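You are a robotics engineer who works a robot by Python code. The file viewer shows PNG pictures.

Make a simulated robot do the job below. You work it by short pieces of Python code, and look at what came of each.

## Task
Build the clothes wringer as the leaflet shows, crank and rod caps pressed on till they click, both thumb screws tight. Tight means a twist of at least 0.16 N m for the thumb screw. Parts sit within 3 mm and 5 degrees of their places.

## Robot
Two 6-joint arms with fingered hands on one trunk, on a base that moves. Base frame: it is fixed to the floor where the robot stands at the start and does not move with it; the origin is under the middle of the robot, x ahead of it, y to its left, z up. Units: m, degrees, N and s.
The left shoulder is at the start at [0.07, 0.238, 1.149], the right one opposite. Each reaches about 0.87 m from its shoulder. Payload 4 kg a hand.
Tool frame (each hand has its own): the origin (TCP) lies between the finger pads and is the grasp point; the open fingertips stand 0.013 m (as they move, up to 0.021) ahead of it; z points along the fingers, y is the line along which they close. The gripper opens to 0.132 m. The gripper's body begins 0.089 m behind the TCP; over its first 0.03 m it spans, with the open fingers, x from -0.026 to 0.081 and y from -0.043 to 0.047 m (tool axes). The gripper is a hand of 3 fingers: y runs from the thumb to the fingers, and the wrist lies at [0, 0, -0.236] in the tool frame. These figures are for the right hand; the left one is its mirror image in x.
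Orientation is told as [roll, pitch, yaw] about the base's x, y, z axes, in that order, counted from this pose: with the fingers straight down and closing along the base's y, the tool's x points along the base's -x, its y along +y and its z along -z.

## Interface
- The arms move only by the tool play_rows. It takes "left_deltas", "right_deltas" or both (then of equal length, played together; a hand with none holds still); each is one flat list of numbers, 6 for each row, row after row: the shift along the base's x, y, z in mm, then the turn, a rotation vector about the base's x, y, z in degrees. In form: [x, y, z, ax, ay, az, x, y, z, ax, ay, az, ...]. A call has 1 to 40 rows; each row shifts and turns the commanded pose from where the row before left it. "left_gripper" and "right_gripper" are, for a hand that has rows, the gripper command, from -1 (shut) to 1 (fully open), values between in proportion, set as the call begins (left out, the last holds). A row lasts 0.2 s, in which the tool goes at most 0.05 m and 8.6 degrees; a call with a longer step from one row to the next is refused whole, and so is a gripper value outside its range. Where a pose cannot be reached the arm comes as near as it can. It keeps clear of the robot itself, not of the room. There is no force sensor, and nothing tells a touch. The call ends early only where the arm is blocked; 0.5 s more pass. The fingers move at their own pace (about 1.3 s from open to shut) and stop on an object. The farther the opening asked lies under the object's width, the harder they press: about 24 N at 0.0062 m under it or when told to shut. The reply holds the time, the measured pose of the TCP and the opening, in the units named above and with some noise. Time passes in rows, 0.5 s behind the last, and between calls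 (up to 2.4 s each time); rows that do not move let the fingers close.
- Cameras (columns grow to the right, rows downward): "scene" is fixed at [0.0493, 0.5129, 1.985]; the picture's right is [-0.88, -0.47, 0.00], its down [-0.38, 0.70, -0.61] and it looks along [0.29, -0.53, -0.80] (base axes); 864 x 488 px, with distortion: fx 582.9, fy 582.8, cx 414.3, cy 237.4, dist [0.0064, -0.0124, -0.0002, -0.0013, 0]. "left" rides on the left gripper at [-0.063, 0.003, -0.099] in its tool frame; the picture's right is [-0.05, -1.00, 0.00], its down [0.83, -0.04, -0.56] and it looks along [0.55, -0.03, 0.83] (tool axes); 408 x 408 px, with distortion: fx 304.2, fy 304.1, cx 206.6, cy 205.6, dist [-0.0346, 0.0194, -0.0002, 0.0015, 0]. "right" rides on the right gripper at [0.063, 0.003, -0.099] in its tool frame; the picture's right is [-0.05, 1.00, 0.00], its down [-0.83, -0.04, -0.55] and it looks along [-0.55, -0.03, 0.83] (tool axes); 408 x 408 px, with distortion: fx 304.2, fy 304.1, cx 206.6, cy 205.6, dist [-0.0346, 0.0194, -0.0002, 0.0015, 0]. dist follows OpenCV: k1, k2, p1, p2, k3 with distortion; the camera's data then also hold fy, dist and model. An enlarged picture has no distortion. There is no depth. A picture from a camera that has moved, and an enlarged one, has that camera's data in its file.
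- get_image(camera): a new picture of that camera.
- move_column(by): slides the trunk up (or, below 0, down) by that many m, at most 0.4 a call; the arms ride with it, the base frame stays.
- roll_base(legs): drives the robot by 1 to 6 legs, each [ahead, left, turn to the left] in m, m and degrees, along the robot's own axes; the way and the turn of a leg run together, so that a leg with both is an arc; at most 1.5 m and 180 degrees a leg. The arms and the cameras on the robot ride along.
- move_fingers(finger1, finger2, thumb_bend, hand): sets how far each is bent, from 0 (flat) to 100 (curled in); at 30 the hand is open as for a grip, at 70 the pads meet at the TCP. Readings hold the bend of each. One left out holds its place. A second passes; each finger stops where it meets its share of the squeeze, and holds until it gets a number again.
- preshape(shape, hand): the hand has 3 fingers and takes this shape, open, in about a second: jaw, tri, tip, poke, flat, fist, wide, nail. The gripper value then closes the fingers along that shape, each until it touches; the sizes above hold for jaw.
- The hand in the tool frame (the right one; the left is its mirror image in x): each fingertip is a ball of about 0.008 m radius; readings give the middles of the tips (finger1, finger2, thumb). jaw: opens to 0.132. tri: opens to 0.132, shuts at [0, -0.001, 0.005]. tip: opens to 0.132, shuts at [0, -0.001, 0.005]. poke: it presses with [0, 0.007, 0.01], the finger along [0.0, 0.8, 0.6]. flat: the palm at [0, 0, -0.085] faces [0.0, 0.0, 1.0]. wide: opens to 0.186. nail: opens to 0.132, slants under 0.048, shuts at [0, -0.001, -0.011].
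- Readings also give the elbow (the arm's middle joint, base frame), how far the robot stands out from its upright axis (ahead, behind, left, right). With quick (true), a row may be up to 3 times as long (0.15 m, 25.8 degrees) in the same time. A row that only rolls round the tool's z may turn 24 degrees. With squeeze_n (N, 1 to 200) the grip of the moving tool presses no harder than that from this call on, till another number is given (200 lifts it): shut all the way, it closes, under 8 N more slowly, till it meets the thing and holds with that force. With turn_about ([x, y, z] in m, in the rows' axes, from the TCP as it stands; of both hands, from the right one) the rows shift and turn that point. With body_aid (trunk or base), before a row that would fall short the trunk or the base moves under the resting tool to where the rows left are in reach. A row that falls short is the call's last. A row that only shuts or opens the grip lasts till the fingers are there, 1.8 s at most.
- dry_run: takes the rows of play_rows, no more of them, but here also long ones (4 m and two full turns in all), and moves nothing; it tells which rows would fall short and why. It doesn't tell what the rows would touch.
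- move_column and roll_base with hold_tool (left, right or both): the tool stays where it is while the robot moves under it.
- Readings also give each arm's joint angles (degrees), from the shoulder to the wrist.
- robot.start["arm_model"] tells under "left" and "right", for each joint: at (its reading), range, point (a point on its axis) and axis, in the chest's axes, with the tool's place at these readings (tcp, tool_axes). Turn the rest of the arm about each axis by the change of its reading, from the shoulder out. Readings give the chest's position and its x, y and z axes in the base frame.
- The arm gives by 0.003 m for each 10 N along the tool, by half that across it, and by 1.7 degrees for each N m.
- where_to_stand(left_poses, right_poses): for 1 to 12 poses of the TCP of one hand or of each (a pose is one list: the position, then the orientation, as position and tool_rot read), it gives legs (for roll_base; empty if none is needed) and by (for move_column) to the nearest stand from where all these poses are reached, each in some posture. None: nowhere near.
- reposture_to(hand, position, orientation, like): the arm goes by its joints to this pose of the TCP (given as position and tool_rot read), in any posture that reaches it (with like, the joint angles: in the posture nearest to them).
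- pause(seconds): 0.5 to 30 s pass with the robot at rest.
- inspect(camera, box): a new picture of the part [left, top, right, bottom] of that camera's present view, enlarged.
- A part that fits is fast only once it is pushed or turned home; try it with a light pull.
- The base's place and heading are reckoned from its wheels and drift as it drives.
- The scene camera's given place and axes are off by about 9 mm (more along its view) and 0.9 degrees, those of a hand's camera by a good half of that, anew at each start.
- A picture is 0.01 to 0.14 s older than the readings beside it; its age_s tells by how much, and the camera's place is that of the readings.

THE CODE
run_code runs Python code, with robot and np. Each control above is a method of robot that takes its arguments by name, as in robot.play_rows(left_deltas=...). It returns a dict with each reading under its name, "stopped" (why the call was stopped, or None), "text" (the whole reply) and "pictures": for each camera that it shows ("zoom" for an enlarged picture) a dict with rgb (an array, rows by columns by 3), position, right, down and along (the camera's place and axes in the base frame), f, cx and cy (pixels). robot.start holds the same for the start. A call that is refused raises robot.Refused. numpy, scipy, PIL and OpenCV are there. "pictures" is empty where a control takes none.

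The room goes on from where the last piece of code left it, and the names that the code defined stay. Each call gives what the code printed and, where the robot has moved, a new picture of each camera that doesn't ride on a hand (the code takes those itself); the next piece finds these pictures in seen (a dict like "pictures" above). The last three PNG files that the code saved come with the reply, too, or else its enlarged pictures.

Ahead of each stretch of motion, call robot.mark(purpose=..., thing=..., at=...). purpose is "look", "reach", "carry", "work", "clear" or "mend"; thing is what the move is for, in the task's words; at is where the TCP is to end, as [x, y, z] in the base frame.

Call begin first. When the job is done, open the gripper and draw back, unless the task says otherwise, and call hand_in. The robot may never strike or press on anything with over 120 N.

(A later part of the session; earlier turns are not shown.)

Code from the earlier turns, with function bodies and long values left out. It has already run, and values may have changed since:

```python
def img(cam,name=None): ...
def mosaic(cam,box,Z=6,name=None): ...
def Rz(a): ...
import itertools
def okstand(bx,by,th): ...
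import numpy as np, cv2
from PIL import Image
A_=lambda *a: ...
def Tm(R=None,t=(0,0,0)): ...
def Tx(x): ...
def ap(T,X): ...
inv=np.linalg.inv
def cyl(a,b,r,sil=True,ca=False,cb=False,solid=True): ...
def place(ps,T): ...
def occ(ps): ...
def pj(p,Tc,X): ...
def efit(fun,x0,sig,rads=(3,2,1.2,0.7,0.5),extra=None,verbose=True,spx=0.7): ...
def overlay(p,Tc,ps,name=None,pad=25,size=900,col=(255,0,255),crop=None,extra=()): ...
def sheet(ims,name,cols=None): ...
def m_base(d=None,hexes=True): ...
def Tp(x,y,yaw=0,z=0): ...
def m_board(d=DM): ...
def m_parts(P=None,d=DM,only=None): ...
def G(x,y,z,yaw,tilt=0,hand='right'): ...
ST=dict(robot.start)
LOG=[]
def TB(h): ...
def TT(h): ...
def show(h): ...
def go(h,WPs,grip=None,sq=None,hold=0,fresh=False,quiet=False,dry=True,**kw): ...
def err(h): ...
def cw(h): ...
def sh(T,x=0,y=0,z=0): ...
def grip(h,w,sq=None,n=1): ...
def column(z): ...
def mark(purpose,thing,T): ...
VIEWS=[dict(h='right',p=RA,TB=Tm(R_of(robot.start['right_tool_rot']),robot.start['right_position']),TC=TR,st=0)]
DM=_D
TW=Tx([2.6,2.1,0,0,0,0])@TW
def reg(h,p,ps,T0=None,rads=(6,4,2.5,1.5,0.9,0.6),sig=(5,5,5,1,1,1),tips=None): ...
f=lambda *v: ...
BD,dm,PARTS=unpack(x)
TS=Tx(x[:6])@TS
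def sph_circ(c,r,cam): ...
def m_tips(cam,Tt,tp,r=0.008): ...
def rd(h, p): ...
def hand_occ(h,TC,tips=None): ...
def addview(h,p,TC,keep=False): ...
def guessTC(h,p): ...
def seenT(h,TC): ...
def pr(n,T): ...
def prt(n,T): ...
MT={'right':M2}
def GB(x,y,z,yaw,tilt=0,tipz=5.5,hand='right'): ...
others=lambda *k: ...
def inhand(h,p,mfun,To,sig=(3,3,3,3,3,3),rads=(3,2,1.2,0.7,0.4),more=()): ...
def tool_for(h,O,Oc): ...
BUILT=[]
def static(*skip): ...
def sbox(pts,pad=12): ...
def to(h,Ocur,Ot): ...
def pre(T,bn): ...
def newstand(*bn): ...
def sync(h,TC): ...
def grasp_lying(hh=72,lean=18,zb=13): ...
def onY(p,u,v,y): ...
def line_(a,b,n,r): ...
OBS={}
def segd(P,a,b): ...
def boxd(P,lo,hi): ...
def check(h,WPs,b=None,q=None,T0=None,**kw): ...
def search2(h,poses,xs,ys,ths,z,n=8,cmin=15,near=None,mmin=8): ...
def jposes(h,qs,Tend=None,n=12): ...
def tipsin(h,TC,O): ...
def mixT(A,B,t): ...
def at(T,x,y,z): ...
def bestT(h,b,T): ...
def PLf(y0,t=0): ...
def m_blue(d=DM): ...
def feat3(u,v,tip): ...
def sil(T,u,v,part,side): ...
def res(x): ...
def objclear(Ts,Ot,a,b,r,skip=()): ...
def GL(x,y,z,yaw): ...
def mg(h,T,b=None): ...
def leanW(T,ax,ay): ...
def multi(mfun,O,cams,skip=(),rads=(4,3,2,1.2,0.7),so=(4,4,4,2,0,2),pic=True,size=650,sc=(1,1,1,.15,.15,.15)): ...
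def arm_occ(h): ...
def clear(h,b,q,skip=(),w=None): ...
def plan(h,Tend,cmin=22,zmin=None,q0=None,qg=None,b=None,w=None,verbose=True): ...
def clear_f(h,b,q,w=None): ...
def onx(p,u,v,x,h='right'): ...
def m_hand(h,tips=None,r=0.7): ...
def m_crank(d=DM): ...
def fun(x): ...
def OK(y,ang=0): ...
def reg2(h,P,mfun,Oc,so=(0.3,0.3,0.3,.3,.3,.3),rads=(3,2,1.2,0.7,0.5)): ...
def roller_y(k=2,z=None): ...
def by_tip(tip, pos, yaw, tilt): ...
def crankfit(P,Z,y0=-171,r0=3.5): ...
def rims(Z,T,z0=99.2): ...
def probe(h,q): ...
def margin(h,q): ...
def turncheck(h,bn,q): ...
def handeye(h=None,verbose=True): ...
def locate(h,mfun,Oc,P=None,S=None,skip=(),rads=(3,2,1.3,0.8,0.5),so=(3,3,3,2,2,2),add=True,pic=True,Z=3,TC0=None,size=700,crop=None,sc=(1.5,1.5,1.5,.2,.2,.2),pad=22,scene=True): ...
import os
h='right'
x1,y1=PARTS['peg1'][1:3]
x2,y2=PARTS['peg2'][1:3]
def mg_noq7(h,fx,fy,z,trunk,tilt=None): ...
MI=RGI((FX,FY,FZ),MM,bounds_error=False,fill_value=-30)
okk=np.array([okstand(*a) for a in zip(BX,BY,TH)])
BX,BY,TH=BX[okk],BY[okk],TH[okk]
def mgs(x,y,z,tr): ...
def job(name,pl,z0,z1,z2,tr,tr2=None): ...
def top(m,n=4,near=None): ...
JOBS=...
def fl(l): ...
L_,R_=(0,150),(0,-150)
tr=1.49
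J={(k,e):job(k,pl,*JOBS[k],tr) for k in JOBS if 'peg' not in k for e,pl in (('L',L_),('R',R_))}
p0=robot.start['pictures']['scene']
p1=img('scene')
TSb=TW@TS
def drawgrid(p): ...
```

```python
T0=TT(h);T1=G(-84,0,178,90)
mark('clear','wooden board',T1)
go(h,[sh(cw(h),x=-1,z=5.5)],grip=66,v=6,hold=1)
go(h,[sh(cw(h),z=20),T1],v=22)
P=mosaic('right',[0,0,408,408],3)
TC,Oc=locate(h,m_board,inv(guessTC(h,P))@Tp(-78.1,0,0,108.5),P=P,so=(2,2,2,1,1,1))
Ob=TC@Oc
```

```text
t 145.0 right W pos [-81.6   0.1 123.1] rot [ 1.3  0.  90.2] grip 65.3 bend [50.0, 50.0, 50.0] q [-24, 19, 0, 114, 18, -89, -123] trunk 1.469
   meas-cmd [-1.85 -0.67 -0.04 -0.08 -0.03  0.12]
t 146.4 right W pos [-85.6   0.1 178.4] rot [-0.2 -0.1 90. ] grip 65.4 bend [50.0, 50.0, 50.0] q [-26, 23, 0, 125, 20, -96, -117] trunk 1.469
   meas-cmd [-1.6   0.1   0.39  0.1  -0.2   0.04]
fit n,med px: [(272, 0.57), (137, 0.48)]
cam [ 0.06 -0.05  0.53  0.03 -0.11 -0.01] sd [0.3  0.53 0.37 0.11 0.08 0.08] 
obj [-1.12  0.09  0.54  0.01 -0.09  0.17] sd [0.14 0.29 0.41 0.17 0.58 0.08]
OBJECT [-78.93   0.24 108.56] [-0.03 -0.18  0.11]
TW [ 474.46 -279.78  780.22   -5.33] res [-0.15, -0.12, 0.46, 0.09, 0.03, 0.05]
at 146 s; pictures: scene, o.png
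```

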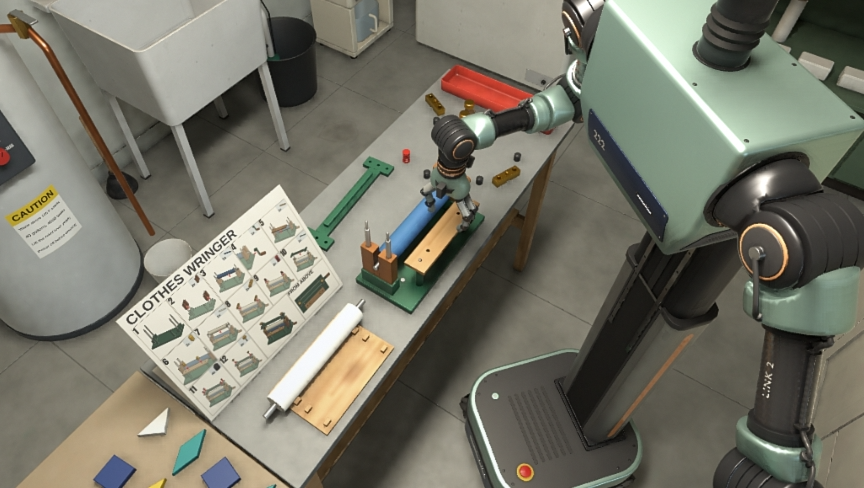

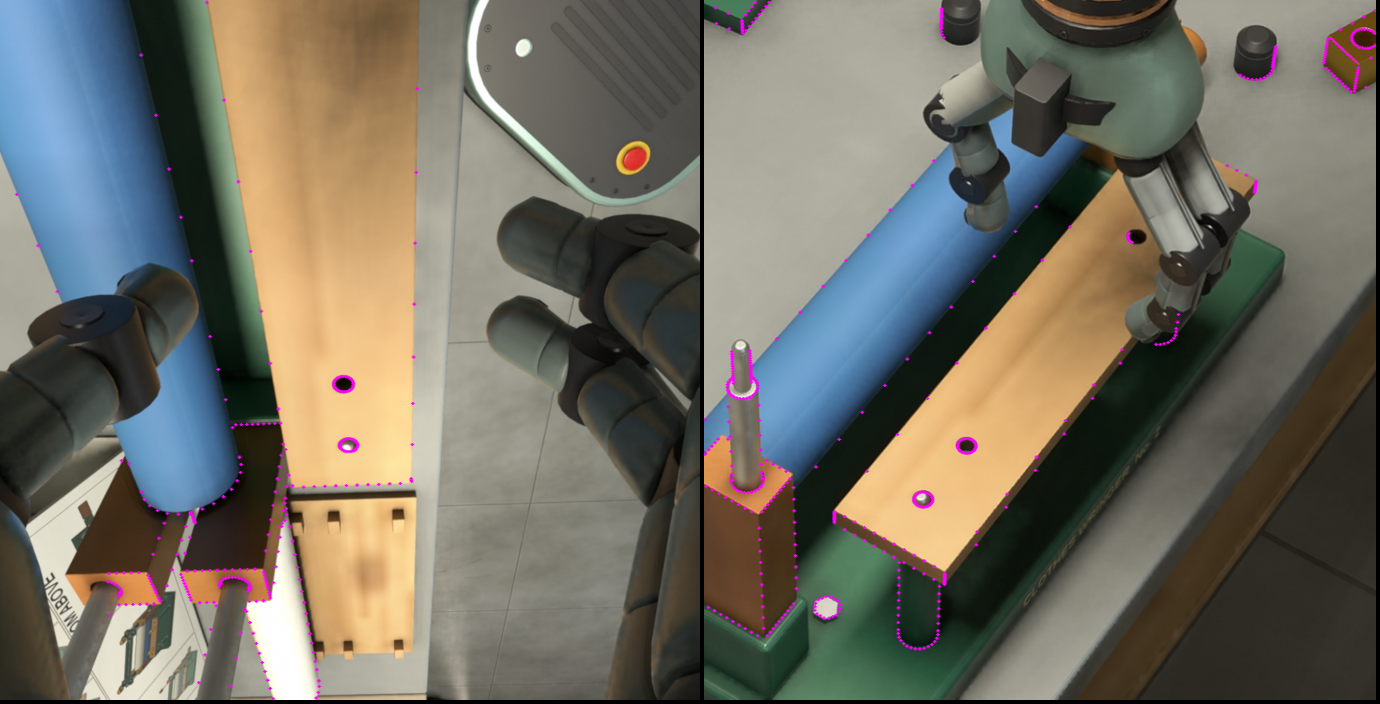

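```python
BUILT.append((m_board,Tp(-78.7,0.2,0.1,108.5)))
OBS['board']=np.array([[x,y,113,6] for x in (-100,-78,-56) for y in np.linspace(-120,120,13)],float)
S=mosaic('scene',[415,90,535,190],6);Image.fromarray(cv2.resize(S['rgb'],None,fx=2,fy=2,interpolation=cv2.INTER_CUBIC)).save('s.png')
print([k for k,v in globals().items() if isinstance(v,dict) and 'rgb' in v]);print([f for f in os.listdir('.') if f.endswith('.png')])
```

```text
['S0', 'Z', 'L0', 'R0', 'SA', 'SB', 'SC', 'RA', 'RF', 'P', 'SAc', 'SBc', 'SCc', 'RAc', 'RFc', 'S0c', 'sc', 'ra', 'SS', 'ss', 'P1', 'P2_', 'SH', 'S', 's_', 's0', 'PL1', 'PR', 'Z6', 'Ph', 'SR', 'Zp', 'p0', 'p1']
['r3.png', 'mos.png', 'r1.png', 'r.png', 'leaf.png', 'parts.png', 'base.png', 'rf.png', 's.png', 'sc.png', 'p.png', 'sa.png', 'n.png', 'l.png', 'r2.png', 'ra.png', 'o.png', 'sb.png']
at 146 s; pictures: s.png
```

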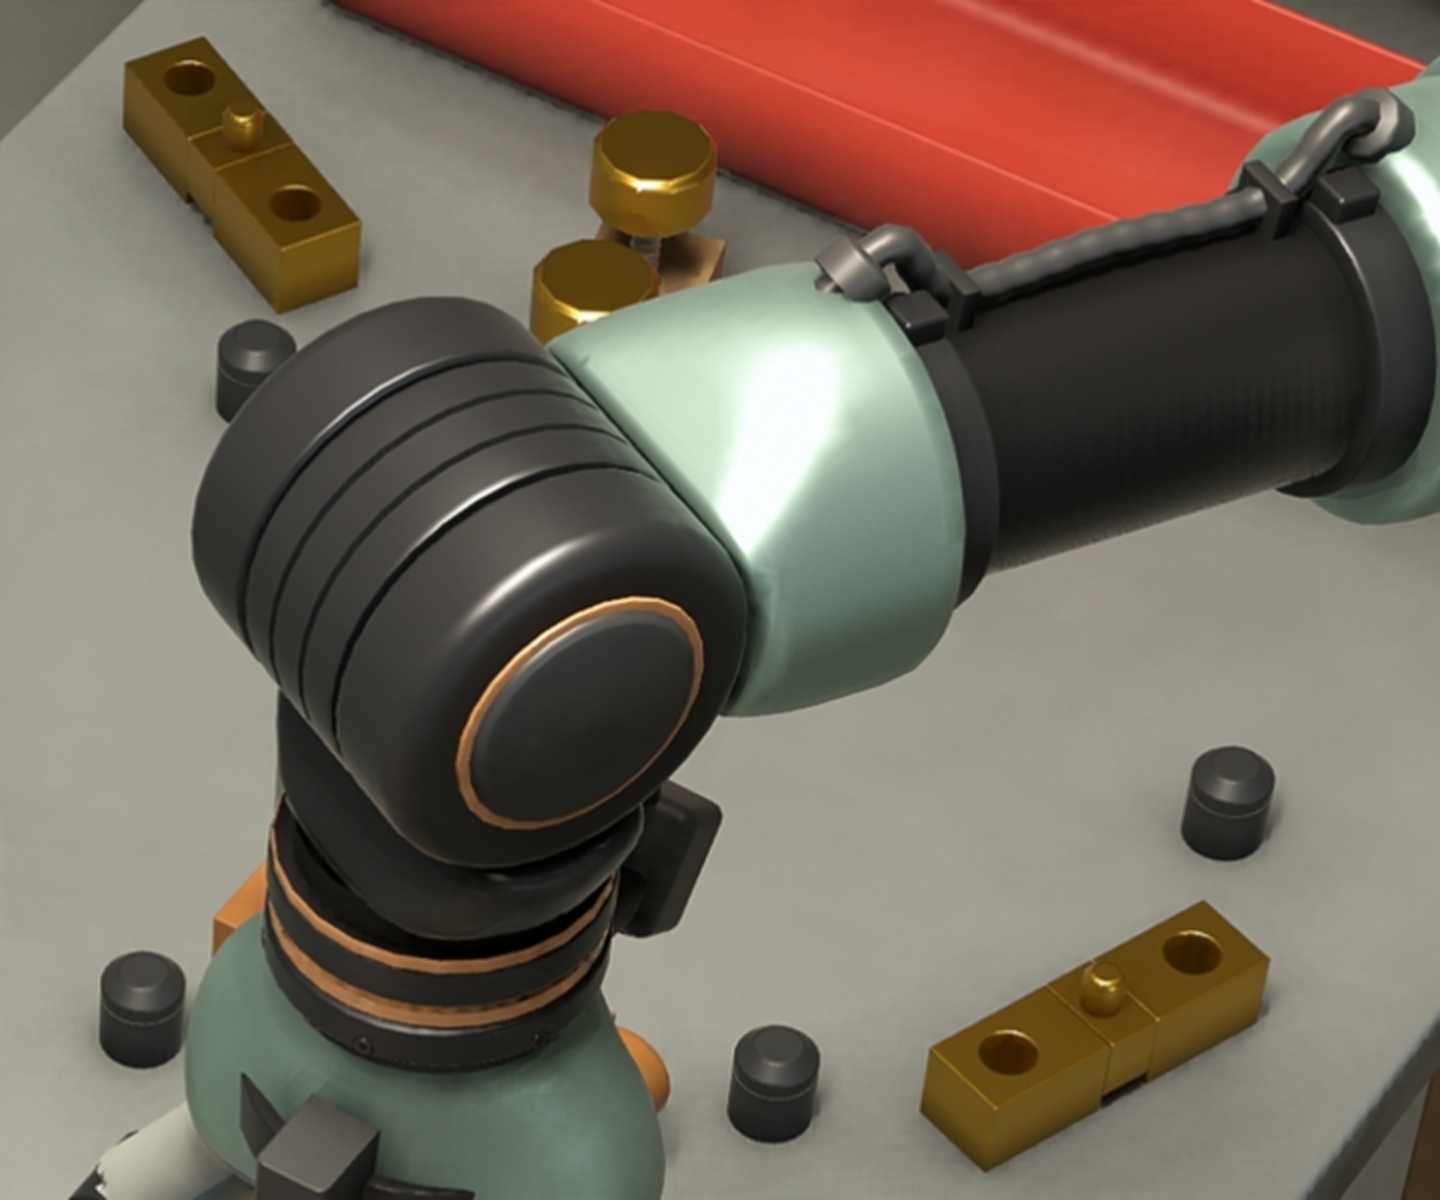

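View leaf.png

```text
The path leaf.png is not an absolute path, it should start with `/`. Maybe you meant /leaf.png?
```

```python
print(os.getcwd())
for k in ['S0','Z','L0','R0','SA','SB','SC','RA','RF','P1','SS','SH','PL1','PR','Z6','Ph','SR','Zp']: print(k,globals()[k]['rgb'].shape,round(globals()[k]['f']))
Image.open('leaf.png').save('a.png');Image.open('parts.png').save('b.png')
```

```text
/workdir/runs/start0
S0 (488, 864, 3) 583
Z (648, 900, 3) 1825
L0 (408, 408, 3) 304
R0 (408, 408, 3) 304
SA (1080, 1380, 3) 3497
SB (1140, 1260, 3) 3497
SC (1080, 960, 3) 3497
RA (1040, 1632, 3) 1217
RF (1224, 1224, 3) 913
P1 (1224, 1224, 3) 913
SS (2460, 2010, 3) 3497
SH (840, 720, 3) 3497
PL1 (1224, 1224, 3) 913
PR (1224, 1224, 3) 913
Z6 (720, 780, 3) 1825
Ph (1224, 1224, 3) 913
SR (900, 810, 3) 3497
Zp (900, 720, 3) 1825
at 146 s; pictures: a.png, b.png
```

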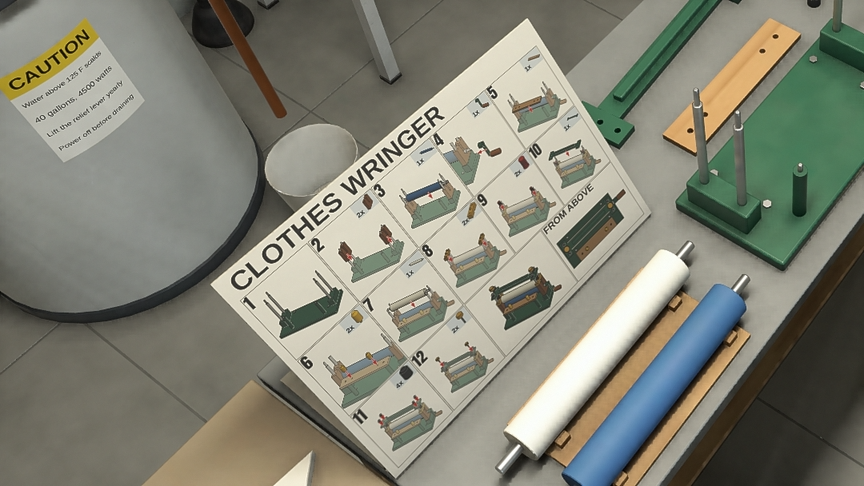

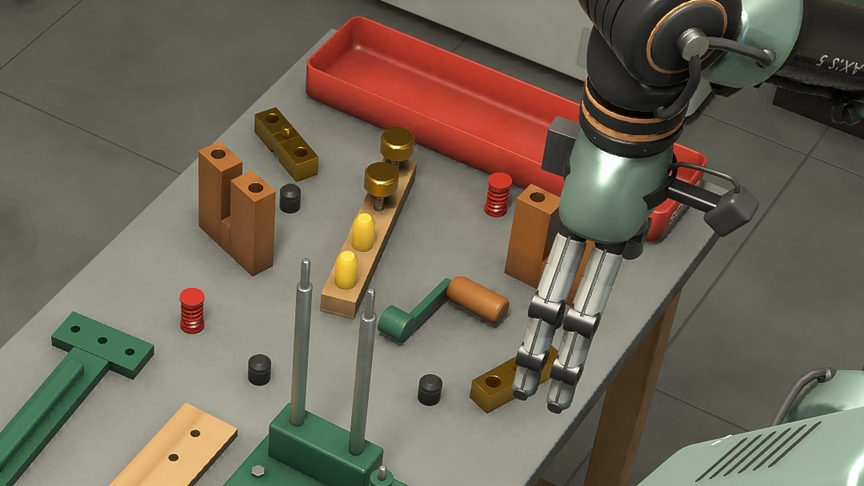

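```python
Lf=mosaic('scene',[110,178,350,428],6)
src=np.float32([[116.5,321],[279,185],[343,286],[212,420]]);src=(src-[110,178])*6
M=cv2.getPerspectiveTransform(np.float32(src),np.float32([[0,0],[2000,0],[2000,1400],[0,1400]]))
im=cv2.warpPerspective(Lf['rgb'],M,(2000,1400),flags=cv2.INTER_CUBIC)
Image.fromarray(im[520:]).save('a.png')
```

```text
at 146 s; pictures: a.png
```

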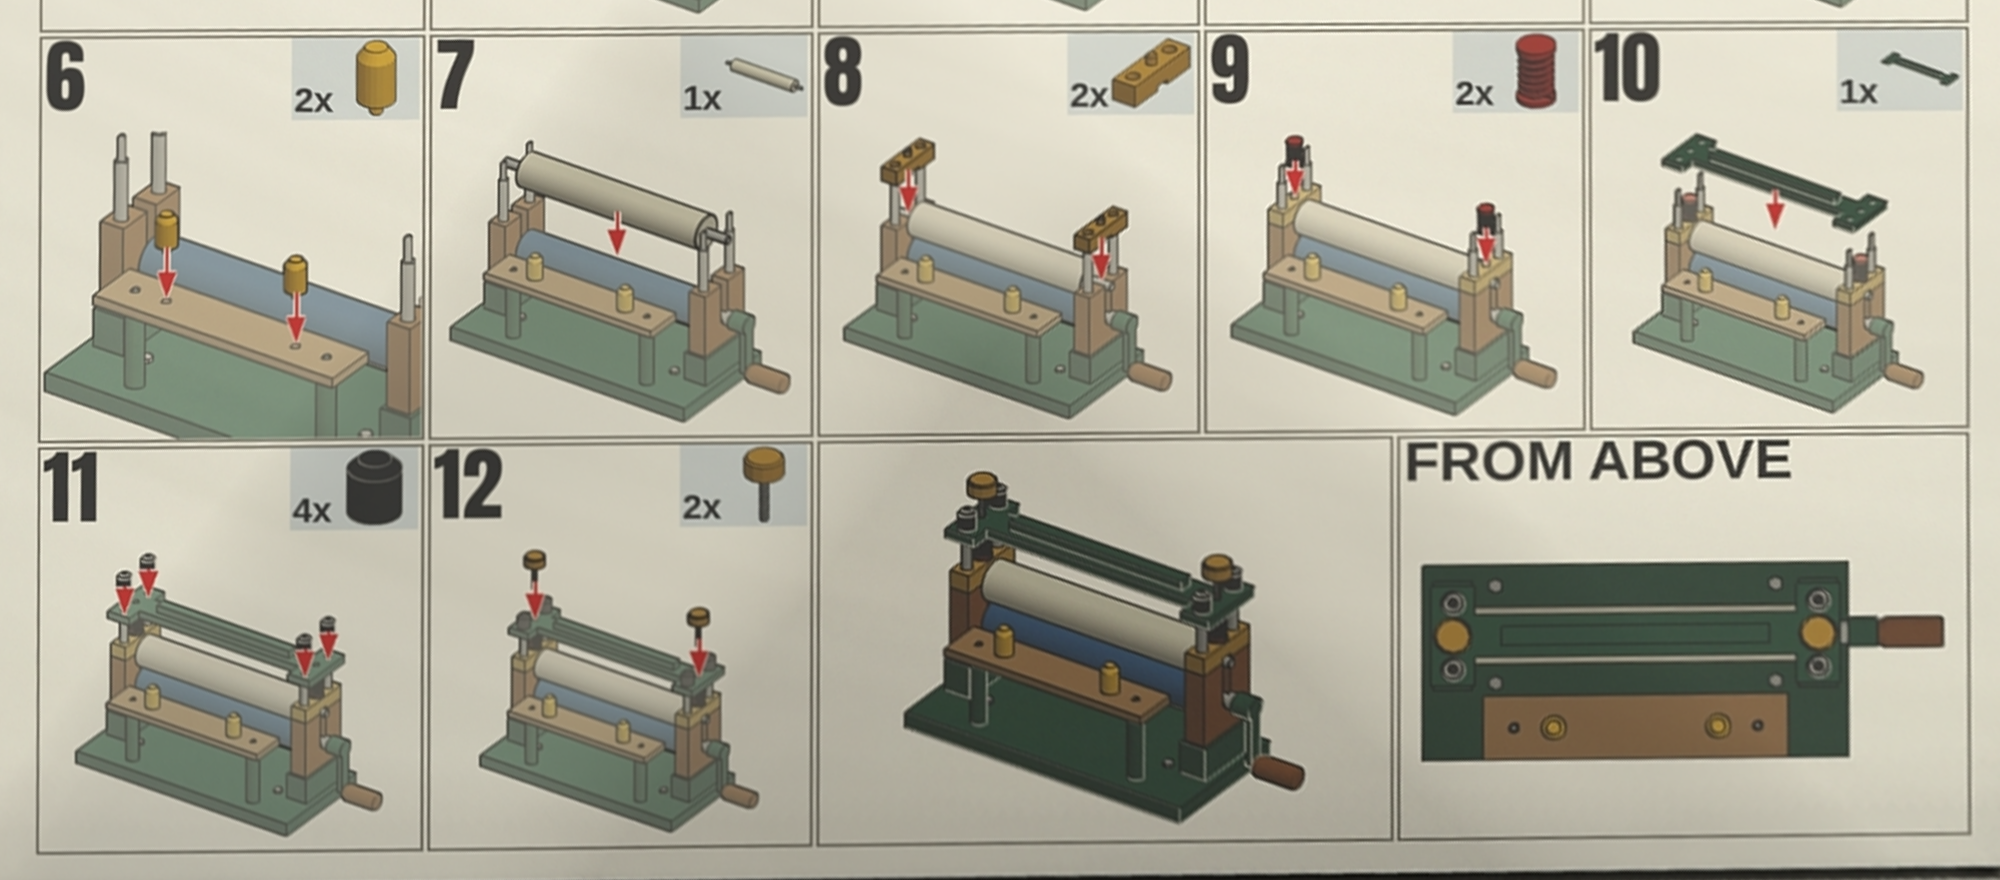

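```python
bn=(-0.13,-0.56,65);bN=bn+(1.49,)
q=np.array(ST['right_joint angles']);turncheck(h,bn,q)
x,y,a=ST['robot x, y, heading']
Tn=sh(inv(TW)@Tm(Rz(bn[2]),(bn[0],bn[1],0))@inv(Tm(Rz(a),(x,y,0)))@TB(h),z=21);prt('after',Tn)
for yaw in (100,90,75):
    print('yaw',yaw,[ (round(bestT(h,bN,T)[0]),np.round(bestT(h,bN,T)[1]).astype(int).tolist()) for T in (G(x1,y1,42,yaw),G(x2,y2,42,yaw),G(x1,y1,120,yaw),G(-78,-67.5,146,yaw),G(-78,67.5,146,yaw))])
q1=check(h,[G(20,-320,160,95),G(x1,y1,105,90)],b=bN,q=q,T0=Tn)
for via in ([G(x1,y1,110,90),G(-20,-300,160,95),G(-115,-200,185,100),G(-115,-130,185,100),G(-78,-67.5,168,100)],[G(x1,y1,110,90),G(40,-240,290,90),G(-40,-120,290,90),G(-78,-67.5,230,90),G(-78,-67.5,168,90)]):
    check(h,via,b=bN,q=q1,T0=G(x1,y1,42,90))
```

```text
turn clearance (48, 'fingers', 'posts')
after [-198.9  -173.95  199.38] [ -0.2   -0.1  110.23]
yaw 100 [(12, [-12, 46, 0, 46, 64, -51, -160]), (3, [-14, 48, 0, 39, 72, -49, -169]), (28, [-33, 62, 0, 69, 76, -50, -144]), (26, [1, 23, 0, 87, 23, -89, -121]), (22, [27, 11, 0, 57, 9, -84, -125])]
yaw 90 [(22, [-12, 46, 0, 46, 64, -51, -150]), (13, [-14, 48, 0, 39, 72, -49, -159]), (28, [-33, 62, 0, 69, 76, -50, -134]), (26, [1, 23, 0, 87, 23, -89, -111]), (22, [27, 11, 0, 57, 9, -84, -115])]
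yaw 75 [(31, [-12, 46, 0, 46, 64, -51, -135]), (24, [-14, 48, 0, 39, 72, -49, -144]), (28, [-33, 62, 0, 69, 76, -50, -119]), (26, [1, 23, 0, 87, 23, -89, -96]), (22, [27, 11, 0, 57, 9, -84, -100])]
rows 11 min margin 4 at row 6 [-62, 87, 0, 101, 69, -31, -95] max step 14 end q [-29, 58, 0, 66, 73, -51, -136] clearance ((53, 'fingers', 'blkR'), 2)
rows 14 min margin 14 at row 5 [-52, 76, 0, 103, 61, -42, -96] max step 13 end q [1, 24, 0, 91, 24, -92, -119] clearance ((17, 'fingers', 'rods'), 10)
rows 16 min margin -99 at row 4 [-45, 75, 0, 83, 82, -44, -119] max step 41 end q [-83, 156, 0, 91, 150, -6, -103] clearance ((30, 'cam', 'rods'), 15)
at 146 s; pictures: none, as the robot has not moved
```

```python
mark('reach','yellow peg',G(x1,y1,42,85))
column(1.49);newstand(*bn);show(h)
P=mosaic('right',[0,0,408,408],3);TC=reg(h,P,static());addview(h,P,TC);overlay(P,TC,static(),'o.png',size=700,crop=[0,0,1224,1224])
q1=check(h,[G(-60,-270,140,100),G(30,-325,115,92),G(x1,y1,95,85)])
```

```text
base [-0.1292, -0.5556, 65.0]
t 149.6 right W pos [-197.4 -166.   198.4] rot [ -0.2   0.  110.3] grip 65.4 bend [50.0, 50.0, 50.0] q [-26, 23, 0, 125, 20, -96, -117] trunk 1.485
fit n,med px: [(21, 0.48)]
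reg [-1.22  1.9   0.83  0.11  0.29 -0.21] sd [1.79 1.72 2.01 0.35 0.39 0.73]
TW [ 472.3  -270.97  780.22   -5.24] res [0.0, 0.0, 0.88, -0.13, 0.01, 0.0]
rows 11 min margin 20 at row 0 [-28, 28, 0, 124, 24, -93, -114] max step 10 end q [-29, 57, 0, 66, 72, -51, -131] clearance ((46, 'fingers', 'blkR'), 2)
at 150 s; pictures: scene, o.png
```

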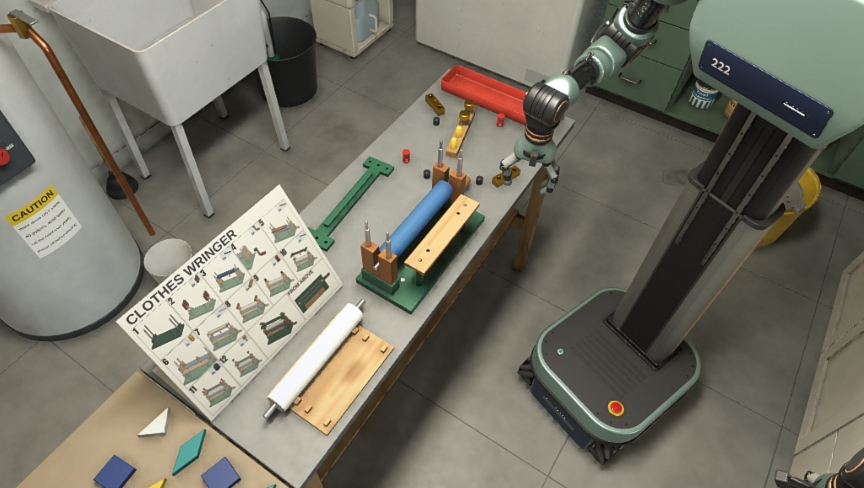

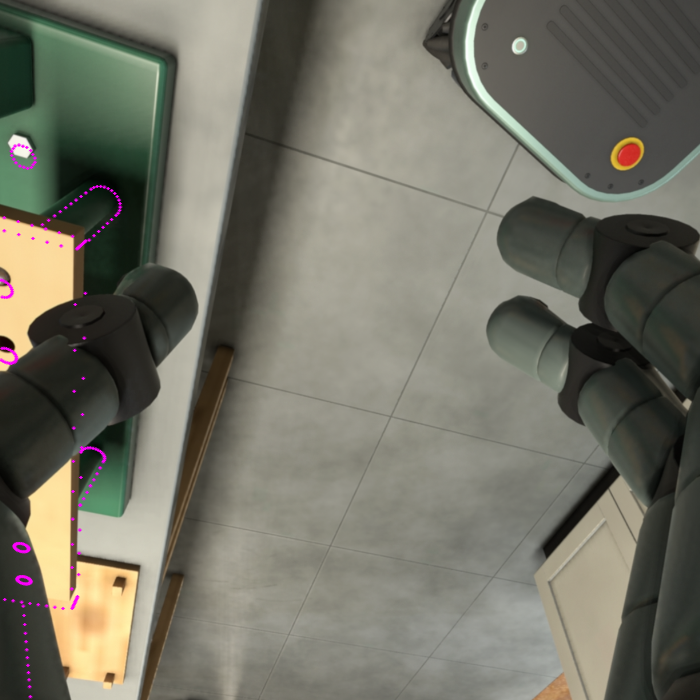

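```python
VIEWS.pop();TW=Tx([474.46,-279.78,780.22,0,0,-5.33])
go(h,[G(-60,-275,145,100),G(30,-328,118,92),G(x1,y1,100,85)],grip=42)
P=mosaic('right',[0,0,408,408],3);TC=reg(h,P,static(),T0=guessTC(h,P),rads=(9,6,4,2.5,1.5,0.9,0.6));overlay(P,TC,static(),'o.png',size=1000,crop=[0,0,1224,1224]);prt('seen',seenT(h,TC));prt('read',TT(h))
```

```text
t 152.4 right W pos [ 100.  -354.1   99.6] rot [-0.1 -0.1 84.9] grip 41.7 bend [57.0, 57.0, 57.0] q [-32, 59, 0, 67, 75, -49, -131] trunk 1.486
   meas-cmd [-0.78 -5.12 -0.42  0.09 -0.11 -0.07]
fit n,med px: [(289, 0.43)]
reg [-3.52 -4.64 -2.97 -0.39  0.66  0.24] sd [0.24 0.39 0.19 0.08 0.06 0.05]
seen [ 101.94 -358.92  100.1 ] [ 0.59 -0.59 85.13]
read [  99.96 -354.07   99.58] [-0.1  -0.1  84.93]
at 152 s; pictures: scene, o.png
```

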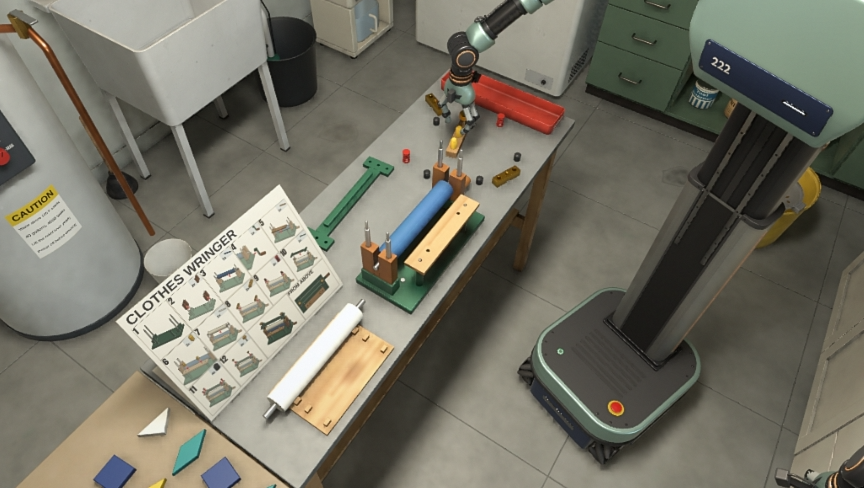

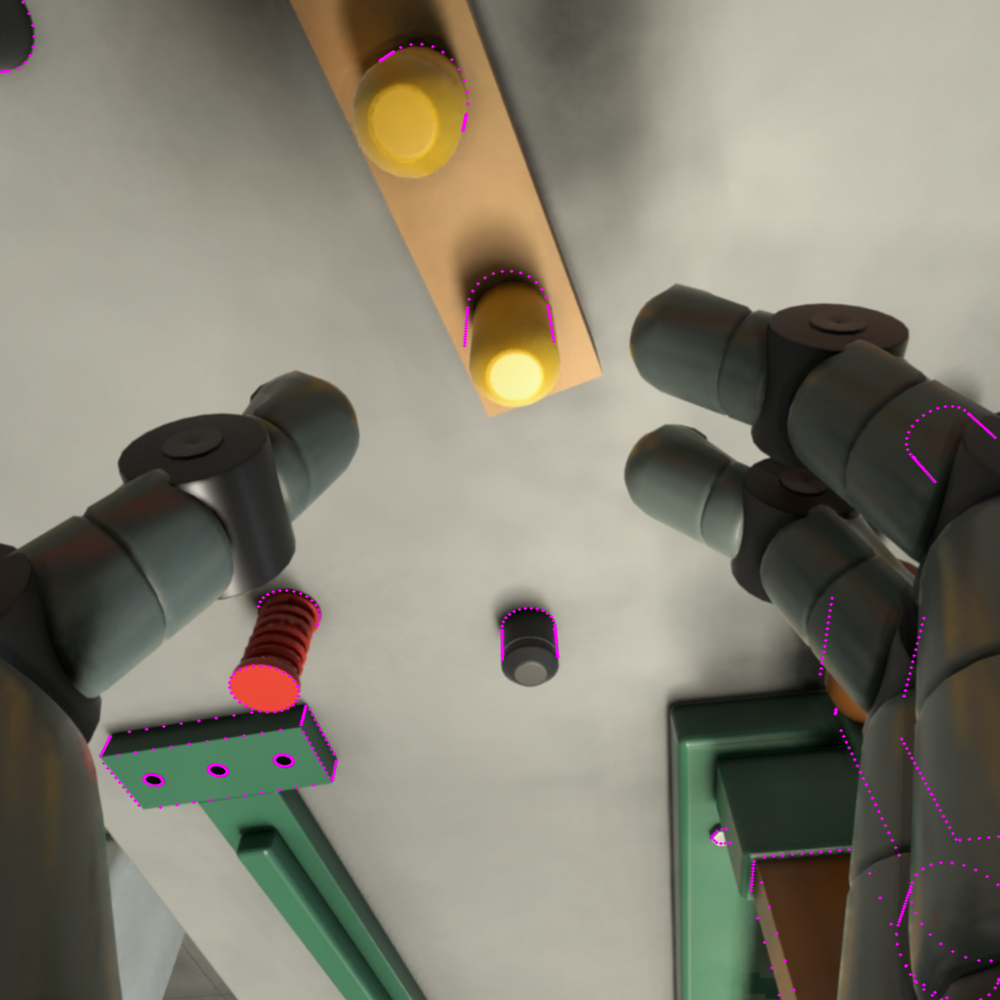

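```python
DM.update(gC=24.,gH=30.,gt=6.,cC=17.,cH=23.,ct=5.)
def m_peg(d=DM): return [cyl((0,0,0),(0,0,d['gC']),d['gr'],ca=True,cb=True),cyl((0,0,d['gC']),(0,0,d['gH']),d['gt'],sil=False,cb=True)]
def m_cap(d=DM): return [cyl((0,0,0),(0,0,d['cC']),d['cr'],ca=True,cb=True),cyl((0,0,d['cC']),(0,0,d['cH']),d['ct'],sil=False,cb=True)]
for k in PARTS:
    if 'peg' in k: PARTS[k][0]=m_peg
    if 'cap' in k: PARTS[k][0]=m_cap
S=mosaic('scene',[395,95,540,200],6)
im1=overlay(P,TC,static(),size=700,crop=[380,0,780,560])
im2=overlay(S,TS,static(),size=1000,crop=[0,0,870,630]);sheet([im1,im2],'o.png')
```

```text
at 152 s; pictures: o.png
```

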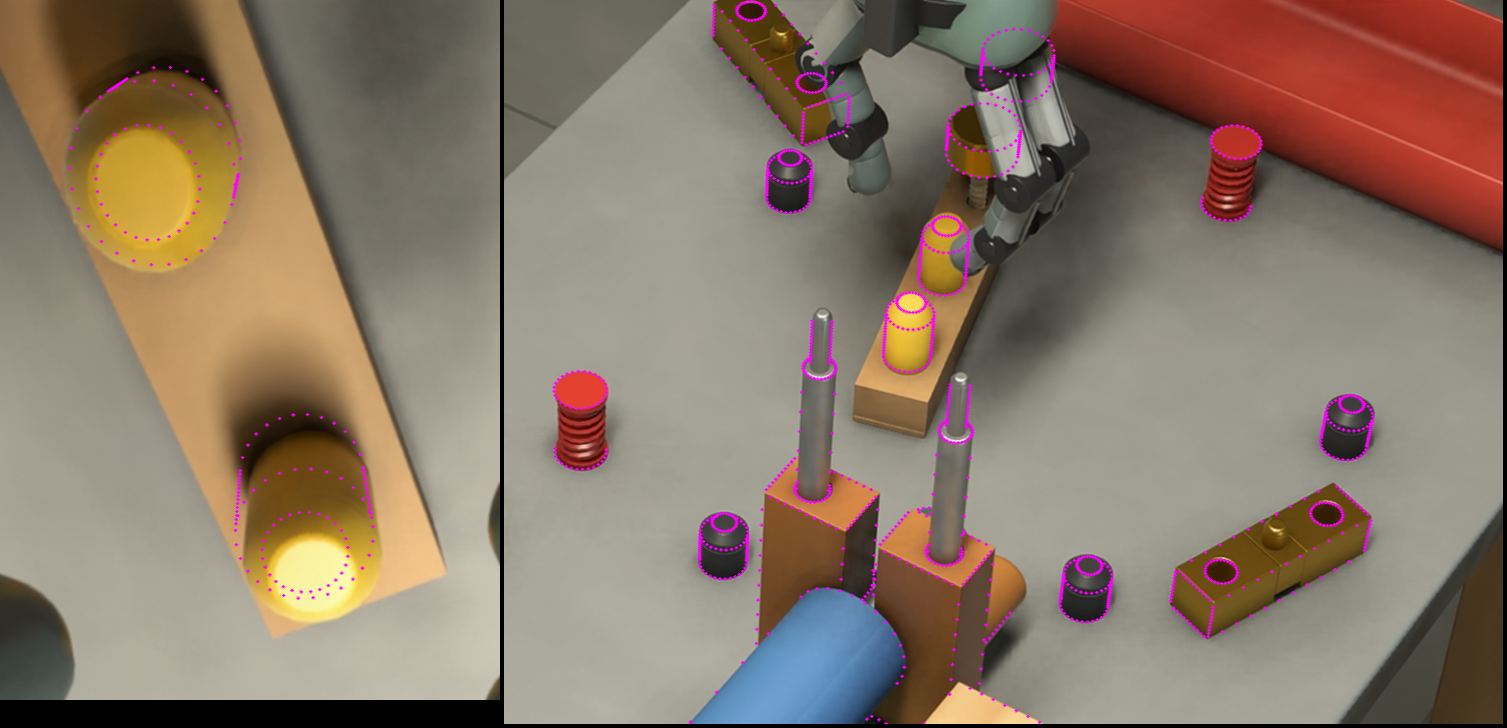

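```python
TC0=guessTC(h,P);TC0[:3,3]=TC[:3,3]
ao=arm_occ('left')+arm_occ('right');keys=['gr','gC','gH','gt','cr','cC','cH','ct']
import copy
def unpack(x):
    d=dict(DM);Pp={k:list(v) for k,v in PARTS.items()}
    for i,k in enumerate(keys): d[k]=DM[k]+x[6+i]
    Pp['peg1'][1]+=x[14];Pp['peg1'][2]+=x[15];Pp['peg2'][1]+=x[16];Pp['peg2'][2]+=x[17];Pp['peg1'][4]+=x[18];Pp['peg2'][4]+=x[18]
    for i,k in enumerate(['cap1','cap3','spr1']): Pp[k][1]+=x[19+2*i];Pp[k][2]+=x[20+2*i]
    return d,Pp
def fun(x):
    d,Pp=unpack(x);T=TC0@Tx(x[:6]);fx=m_base()+sum([place(f(),T_) for f,T_ in BUILT],[]);ps=m_parts(Pp,d);ho=hand_occ(h,T)
    return [(P,T,fx+ps+ho),(S,TS,occ(fx)+ps+ho+ao)]
x0=np.zeros(25);x0[15]=2.5;x0[17]=1.5;x0[18]=-2
x,sd=efit(fun,x0,[3,3,3,.2,.2,.2]+[.5,2,2,1,.5,2,2,1]+[4]*5+[1.5]*6,rads=(3,2,1.5,1,0.7,0.5))
print(np.round(x,2),np.round(sd,2));V=fun(x);TC=V[0][1];prt('seen',seenT(h,TC))
sheet([overlay(*V[0],size=900,crop=[0,0,1224,1224]),overlay(*V[1],size=900,crop=[0,0,870,630])],'o.png')
```

```text
fit n,med px: [(397, 0.29), (833, 0.27)]
[ 2.35  1.67  0.78 -0.06  0.14  0.15 -0.09  2.18  1.84 -0.54  0.06  2.03 -0.01  0.73 -1.57  3.11 -3.01  4.6   1.77  0.07 -0.05 -0.01  0.15 -0.54  0.03] [0.44 0.56 0.32 0.11 0.09 0.06 0.06 0.55 0.46 0.08 0.06 0.17 0.18 0.12 0.18 0.24 0.25 0.29 0.45 0.11 0.17 0.18 0.21 0.15 0.21]
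seen [ 100.81 -357.49  100.09] [ 0.13 -0.24 84.91]
at 152 s; pictures: o.png
```

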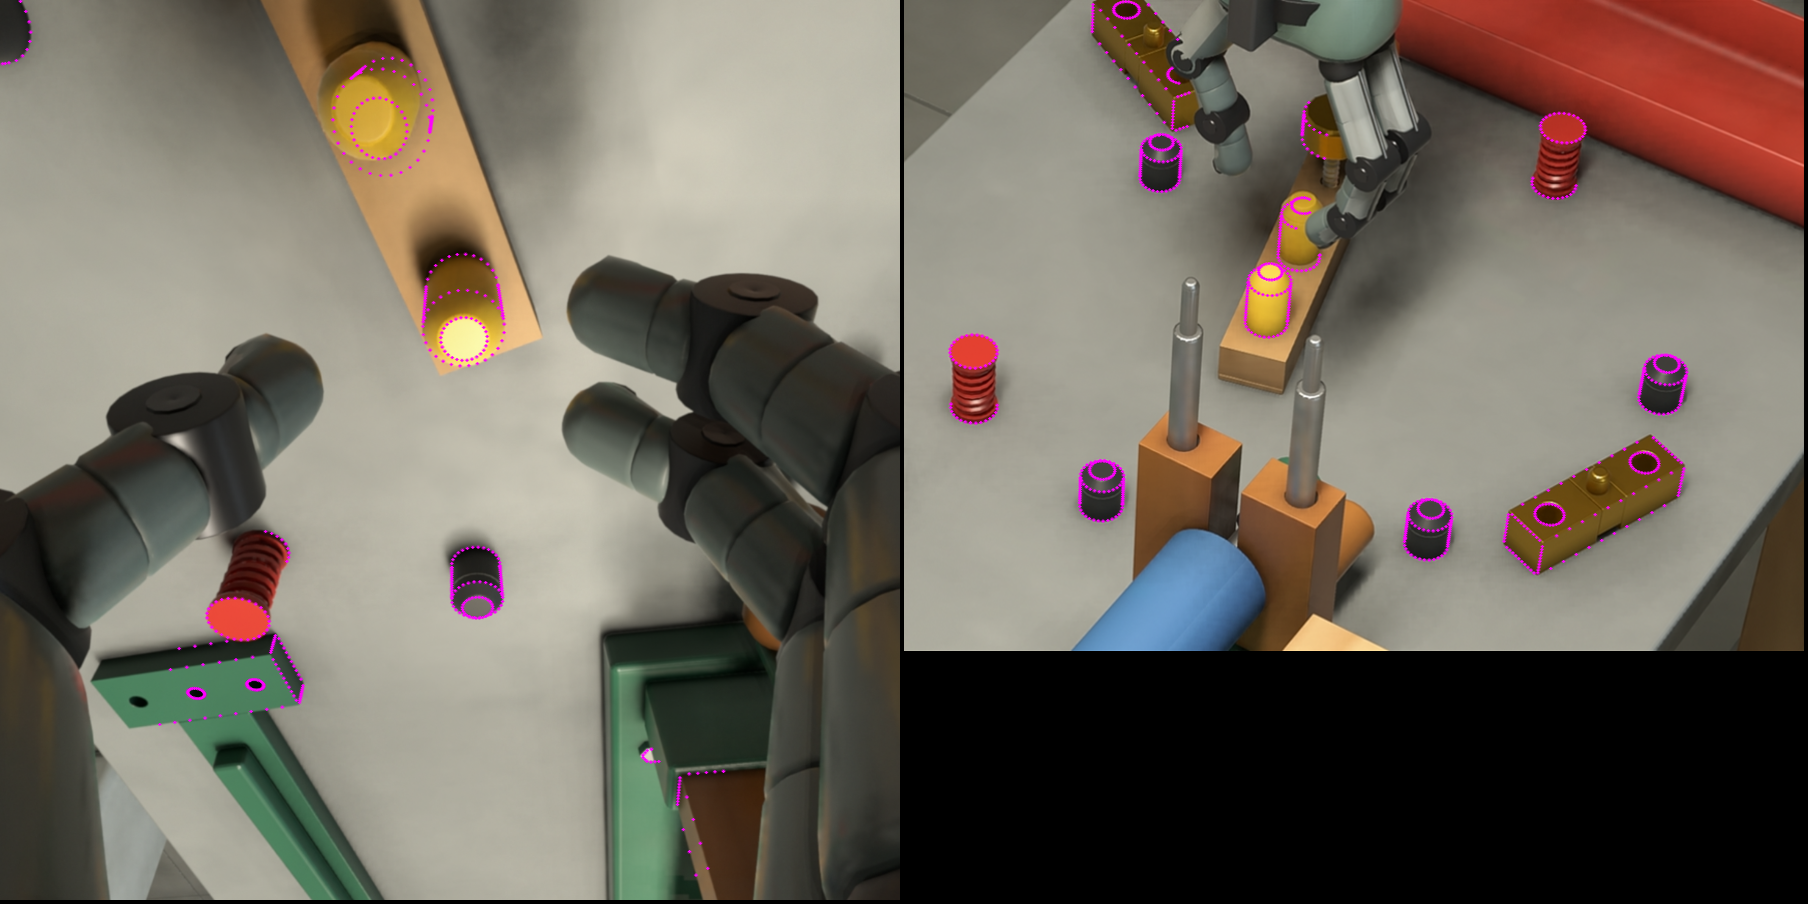

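```python
x0=x.copy();x0[16]=-0.3;x0[17]=1.2
x,sd=efit(fun,x0,[1,1,1,.1,.1,.1]+[.2,.5,.5,.3,.2,.5,.5,.3]+[1,1,3,3,1]+[.5]*6,rads=(1.2,1,0.7,0.5))
print(np.round(x,2));V=fun(x);TC=V[0][1];prt('seen',seenT(h,TC))
sheet([overlay(*V[0],size=700,crop=[380,0,780,560]),overlay(*V[1],size=700,crop=[250,130,470,400])],'o.png')
d_,Pp_=unpack(x);print(Pp_['peg1'][1:],Pp_['peg2'][1:],{k:round(d_[k],1) for k in keys})
```

```text
fit n,med px: [(467, 0.31), (862, 0.27)]
[ 2.33  1.67  0.74 -0.07  0.16  0.18 -0.04  2.25  2.   -0.55  0.06  2.07  0.02  0.75 -1.63  3.1  -0.76  1.1   1.79  0.05 -0.01 -0.05  0.17 -0.56  0.03]
seen [ 100.79 -357.5   100.13] [ 0.16 -0.25 84.9 ]
[np.float64(99.11116241679491), np.float64(-345.85141977070754), np.float64(0.0), np.float64(21.792846030052363)] [np.float64(112.03634516092247), np.float64(-396.14682195613824), np.float64(0.0), np.float64(21.792846030052363)] {'gr': np.float64(9.9), 'gC': np.float64(26.3), 'gH': np.float64(32.0), 'gt': np.float64(5.5), 'cr': np.float64(9.7), 'cC': np.float64(19.1), 'cH': np.float64(23.0), 'ct': np.float64(5.7)}
at 152 s; pictures: o.png
```

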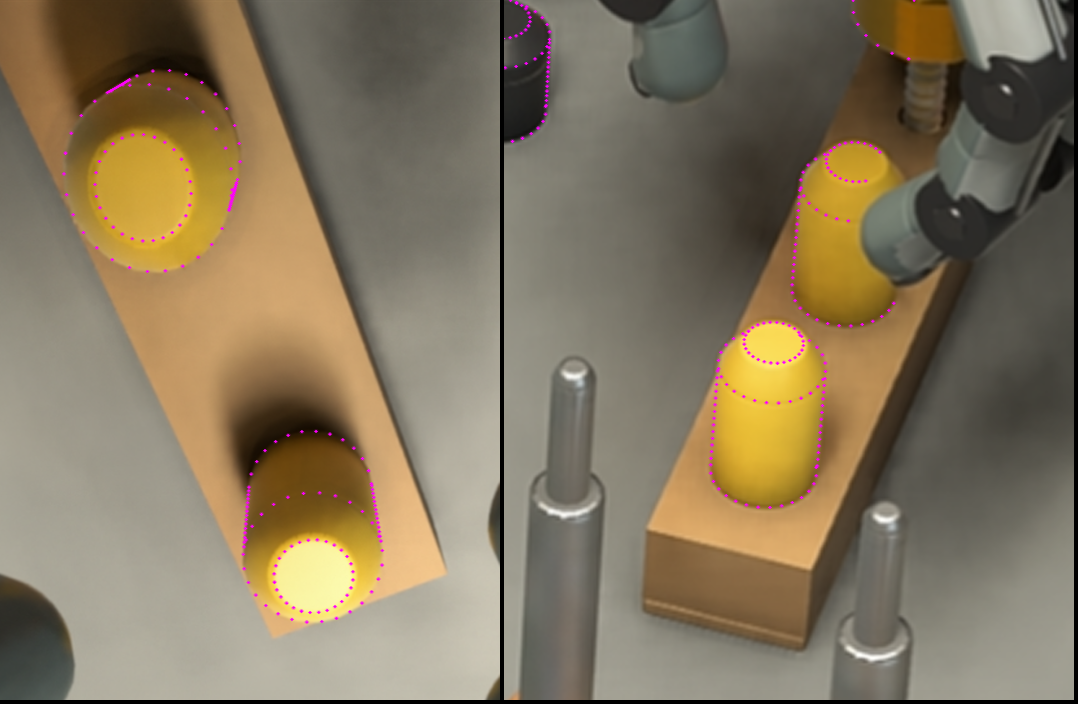

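```python
DM.update({k:d_[k] for k in keys})
for k in Pp_: PARTS[k][1:]=Pp_[k][1:]
addview(h,P,TC);sync(h,TC)
def Ppose(k): return Tp(*PARTS[k][1:])
def gripT(O,yaw,zg,yc=0.8,xc=0.0,hand='right'):
    p=O[:3,3]*1e3;return G(p[0],p[1],p[2]+zg,yaw,hand=hand)@Tm(None,(-xc/1e3,-yc/1e3,0))
Tg=gripT(Ppose('peg1'),85,21.5)
mark('reach','yellow peg',Tg)
go(h,[sh(Tg,z=28),Tg],v=22,blend=0.012)
P=mosaic('right',[0,0,408,408],3)
TC,Oc=locate(h,m_peg,inv(guessTC(h,P))@Ppose('peg1'),P=P,skip=('peg1',),so=(.5,.5,.3,.3,.3,0),sc=(2,2,2,.2,.2,.2))
print(tipsin(h,TC,TC@Oc));print('peg in tool',np.round((MT[h]@Oc)[:3,3]*1e3,1))
```

```text
TW [ 474.1  -276.17  780.21   -5.27] res [-0.0, -0.0, -0.17, -0.23, -0.08, 0.0]
t 153.7 right W pos [ 101.1 -345.2   45.4] rot [-0.2  0.2 85. ] grip 41.7 bend [57.0, 57.0, 57.0] q [-15, 47, 0, 50, 64, -51, -141] trunk 1.486
   meas-cmd [ 1.24  0.72  2.1  -0.22 -0.18 -0.03]
fit n,med px: [(341, 0.44), (77, 0.93)]
cam [-0.03 -0.53  0.45  0.05  0.15  0.16] sd [0.17 0.24 0.21 0.07 0.06 0.05] 
obj [ 0.34  0.35  0.3  -0.23 -0.04  0.  ] sd [0.07 0.12 0.19 0.21 0.17 0.  ]
OBJECT [  99.03 -345.73   21.38] [-0.25  0.18 -0.04]
TW [ 474.15 -276.09  780.21   -5.25] res [0.13, 0.16, 0.69, -0.21, 0.04, 0.02]
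[[-28.6  -8.8  17.6]
 [-26.1  14.9  17.7]
 [ 31.3  -2.2  20. ]]
peg in tool [ 0.6  1.5 23.2]
at 154 s; pictures: scene, o.png
```

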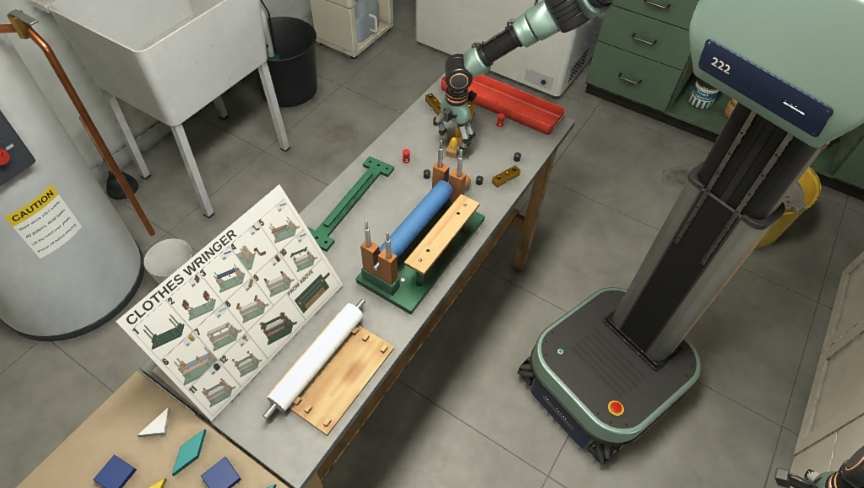

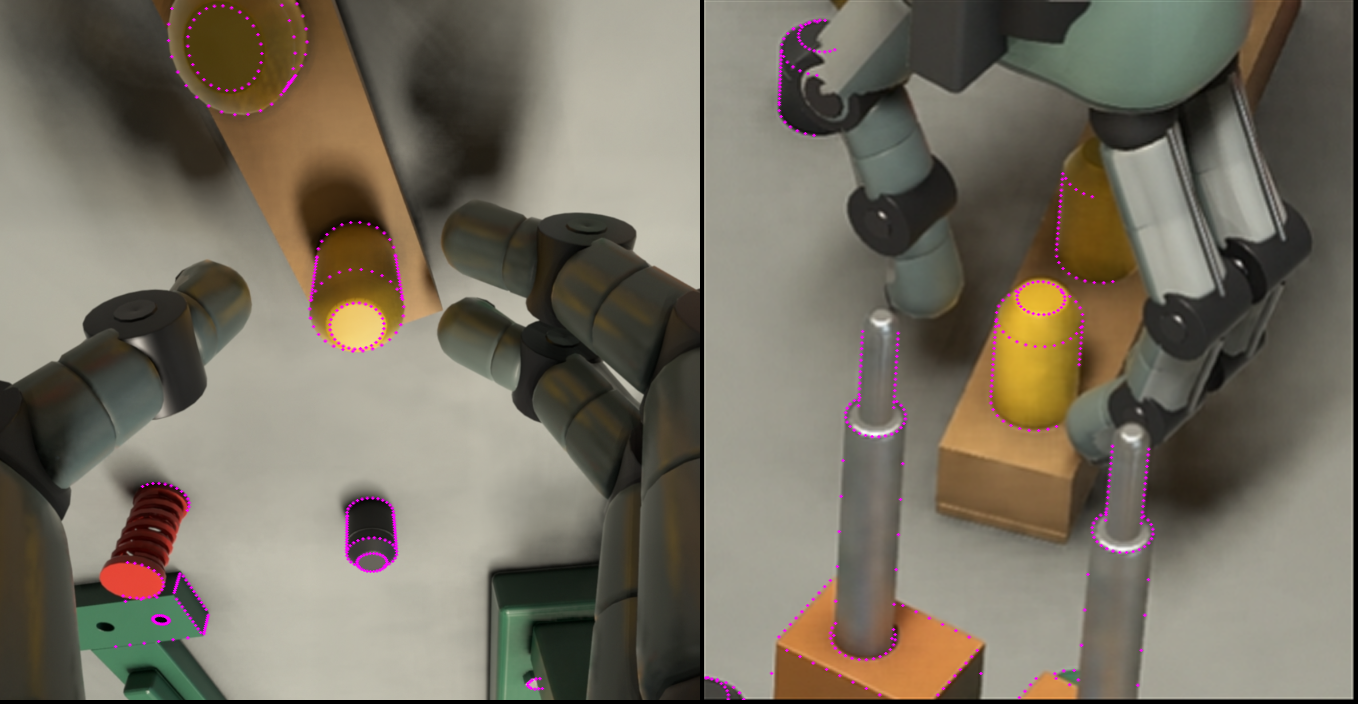

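```python
grip(h,0,12)
P=mosaic('right',[0,0,408,408],3)
TC,Oc=locate(h,m_peg,Oc,P=P,skip=('peg1',),so=(2,2,1,2,2,0),sc=(2,2,2,.2,.2,.2))
print(tipsin(h,TC,TC@Oc));pr('peg in tool',MT[h]@Oc)
```

```text
t 155.6 right W pos [ 100.9 -344.9   45. ] rot [-0.2  0.2 84.9] grip 11.5 bend [67.0, 67.0, 67.0] q [-15, 47, 0, 50, 64, -51, -141] trunk 1.486
   tips [[11.1, 12.9, 4.6], [-12.1, 13.4, 5.4], [0.2, -13.0, 4.1]]
fit n,med px: [(314, 0.42), (55, 0.81)]
cam [-0.62 -0.75 -0.29  0.03  0.15  0.07] sd [0.16 0.24 0.21 0.07 0.05 0.05] 
obj [ 0.06  0.18  0.24 -0.25 -0.6   0.  ] sd [0.16 0.18 0.26 0.34 0.35 0.  ]
OBJECT [  99.45 -345.9    21.69] [-0.48 -0.48 -0.06]
TW [ 474.16 -275.8   780.21   -5.26] res [0.59, -0.17, 0.21, -0.16, 0.02, -0.02]
[[-12.2  -9.8  18.4]
 [-10.6  13.3  17.7]
 [ 14.6  -1.2  18.7]]
peg in tool [ 0.37  1.49 22.95] [179.64   0.47 -95.  ]
at 156 s; pictures: scene, o.png
```

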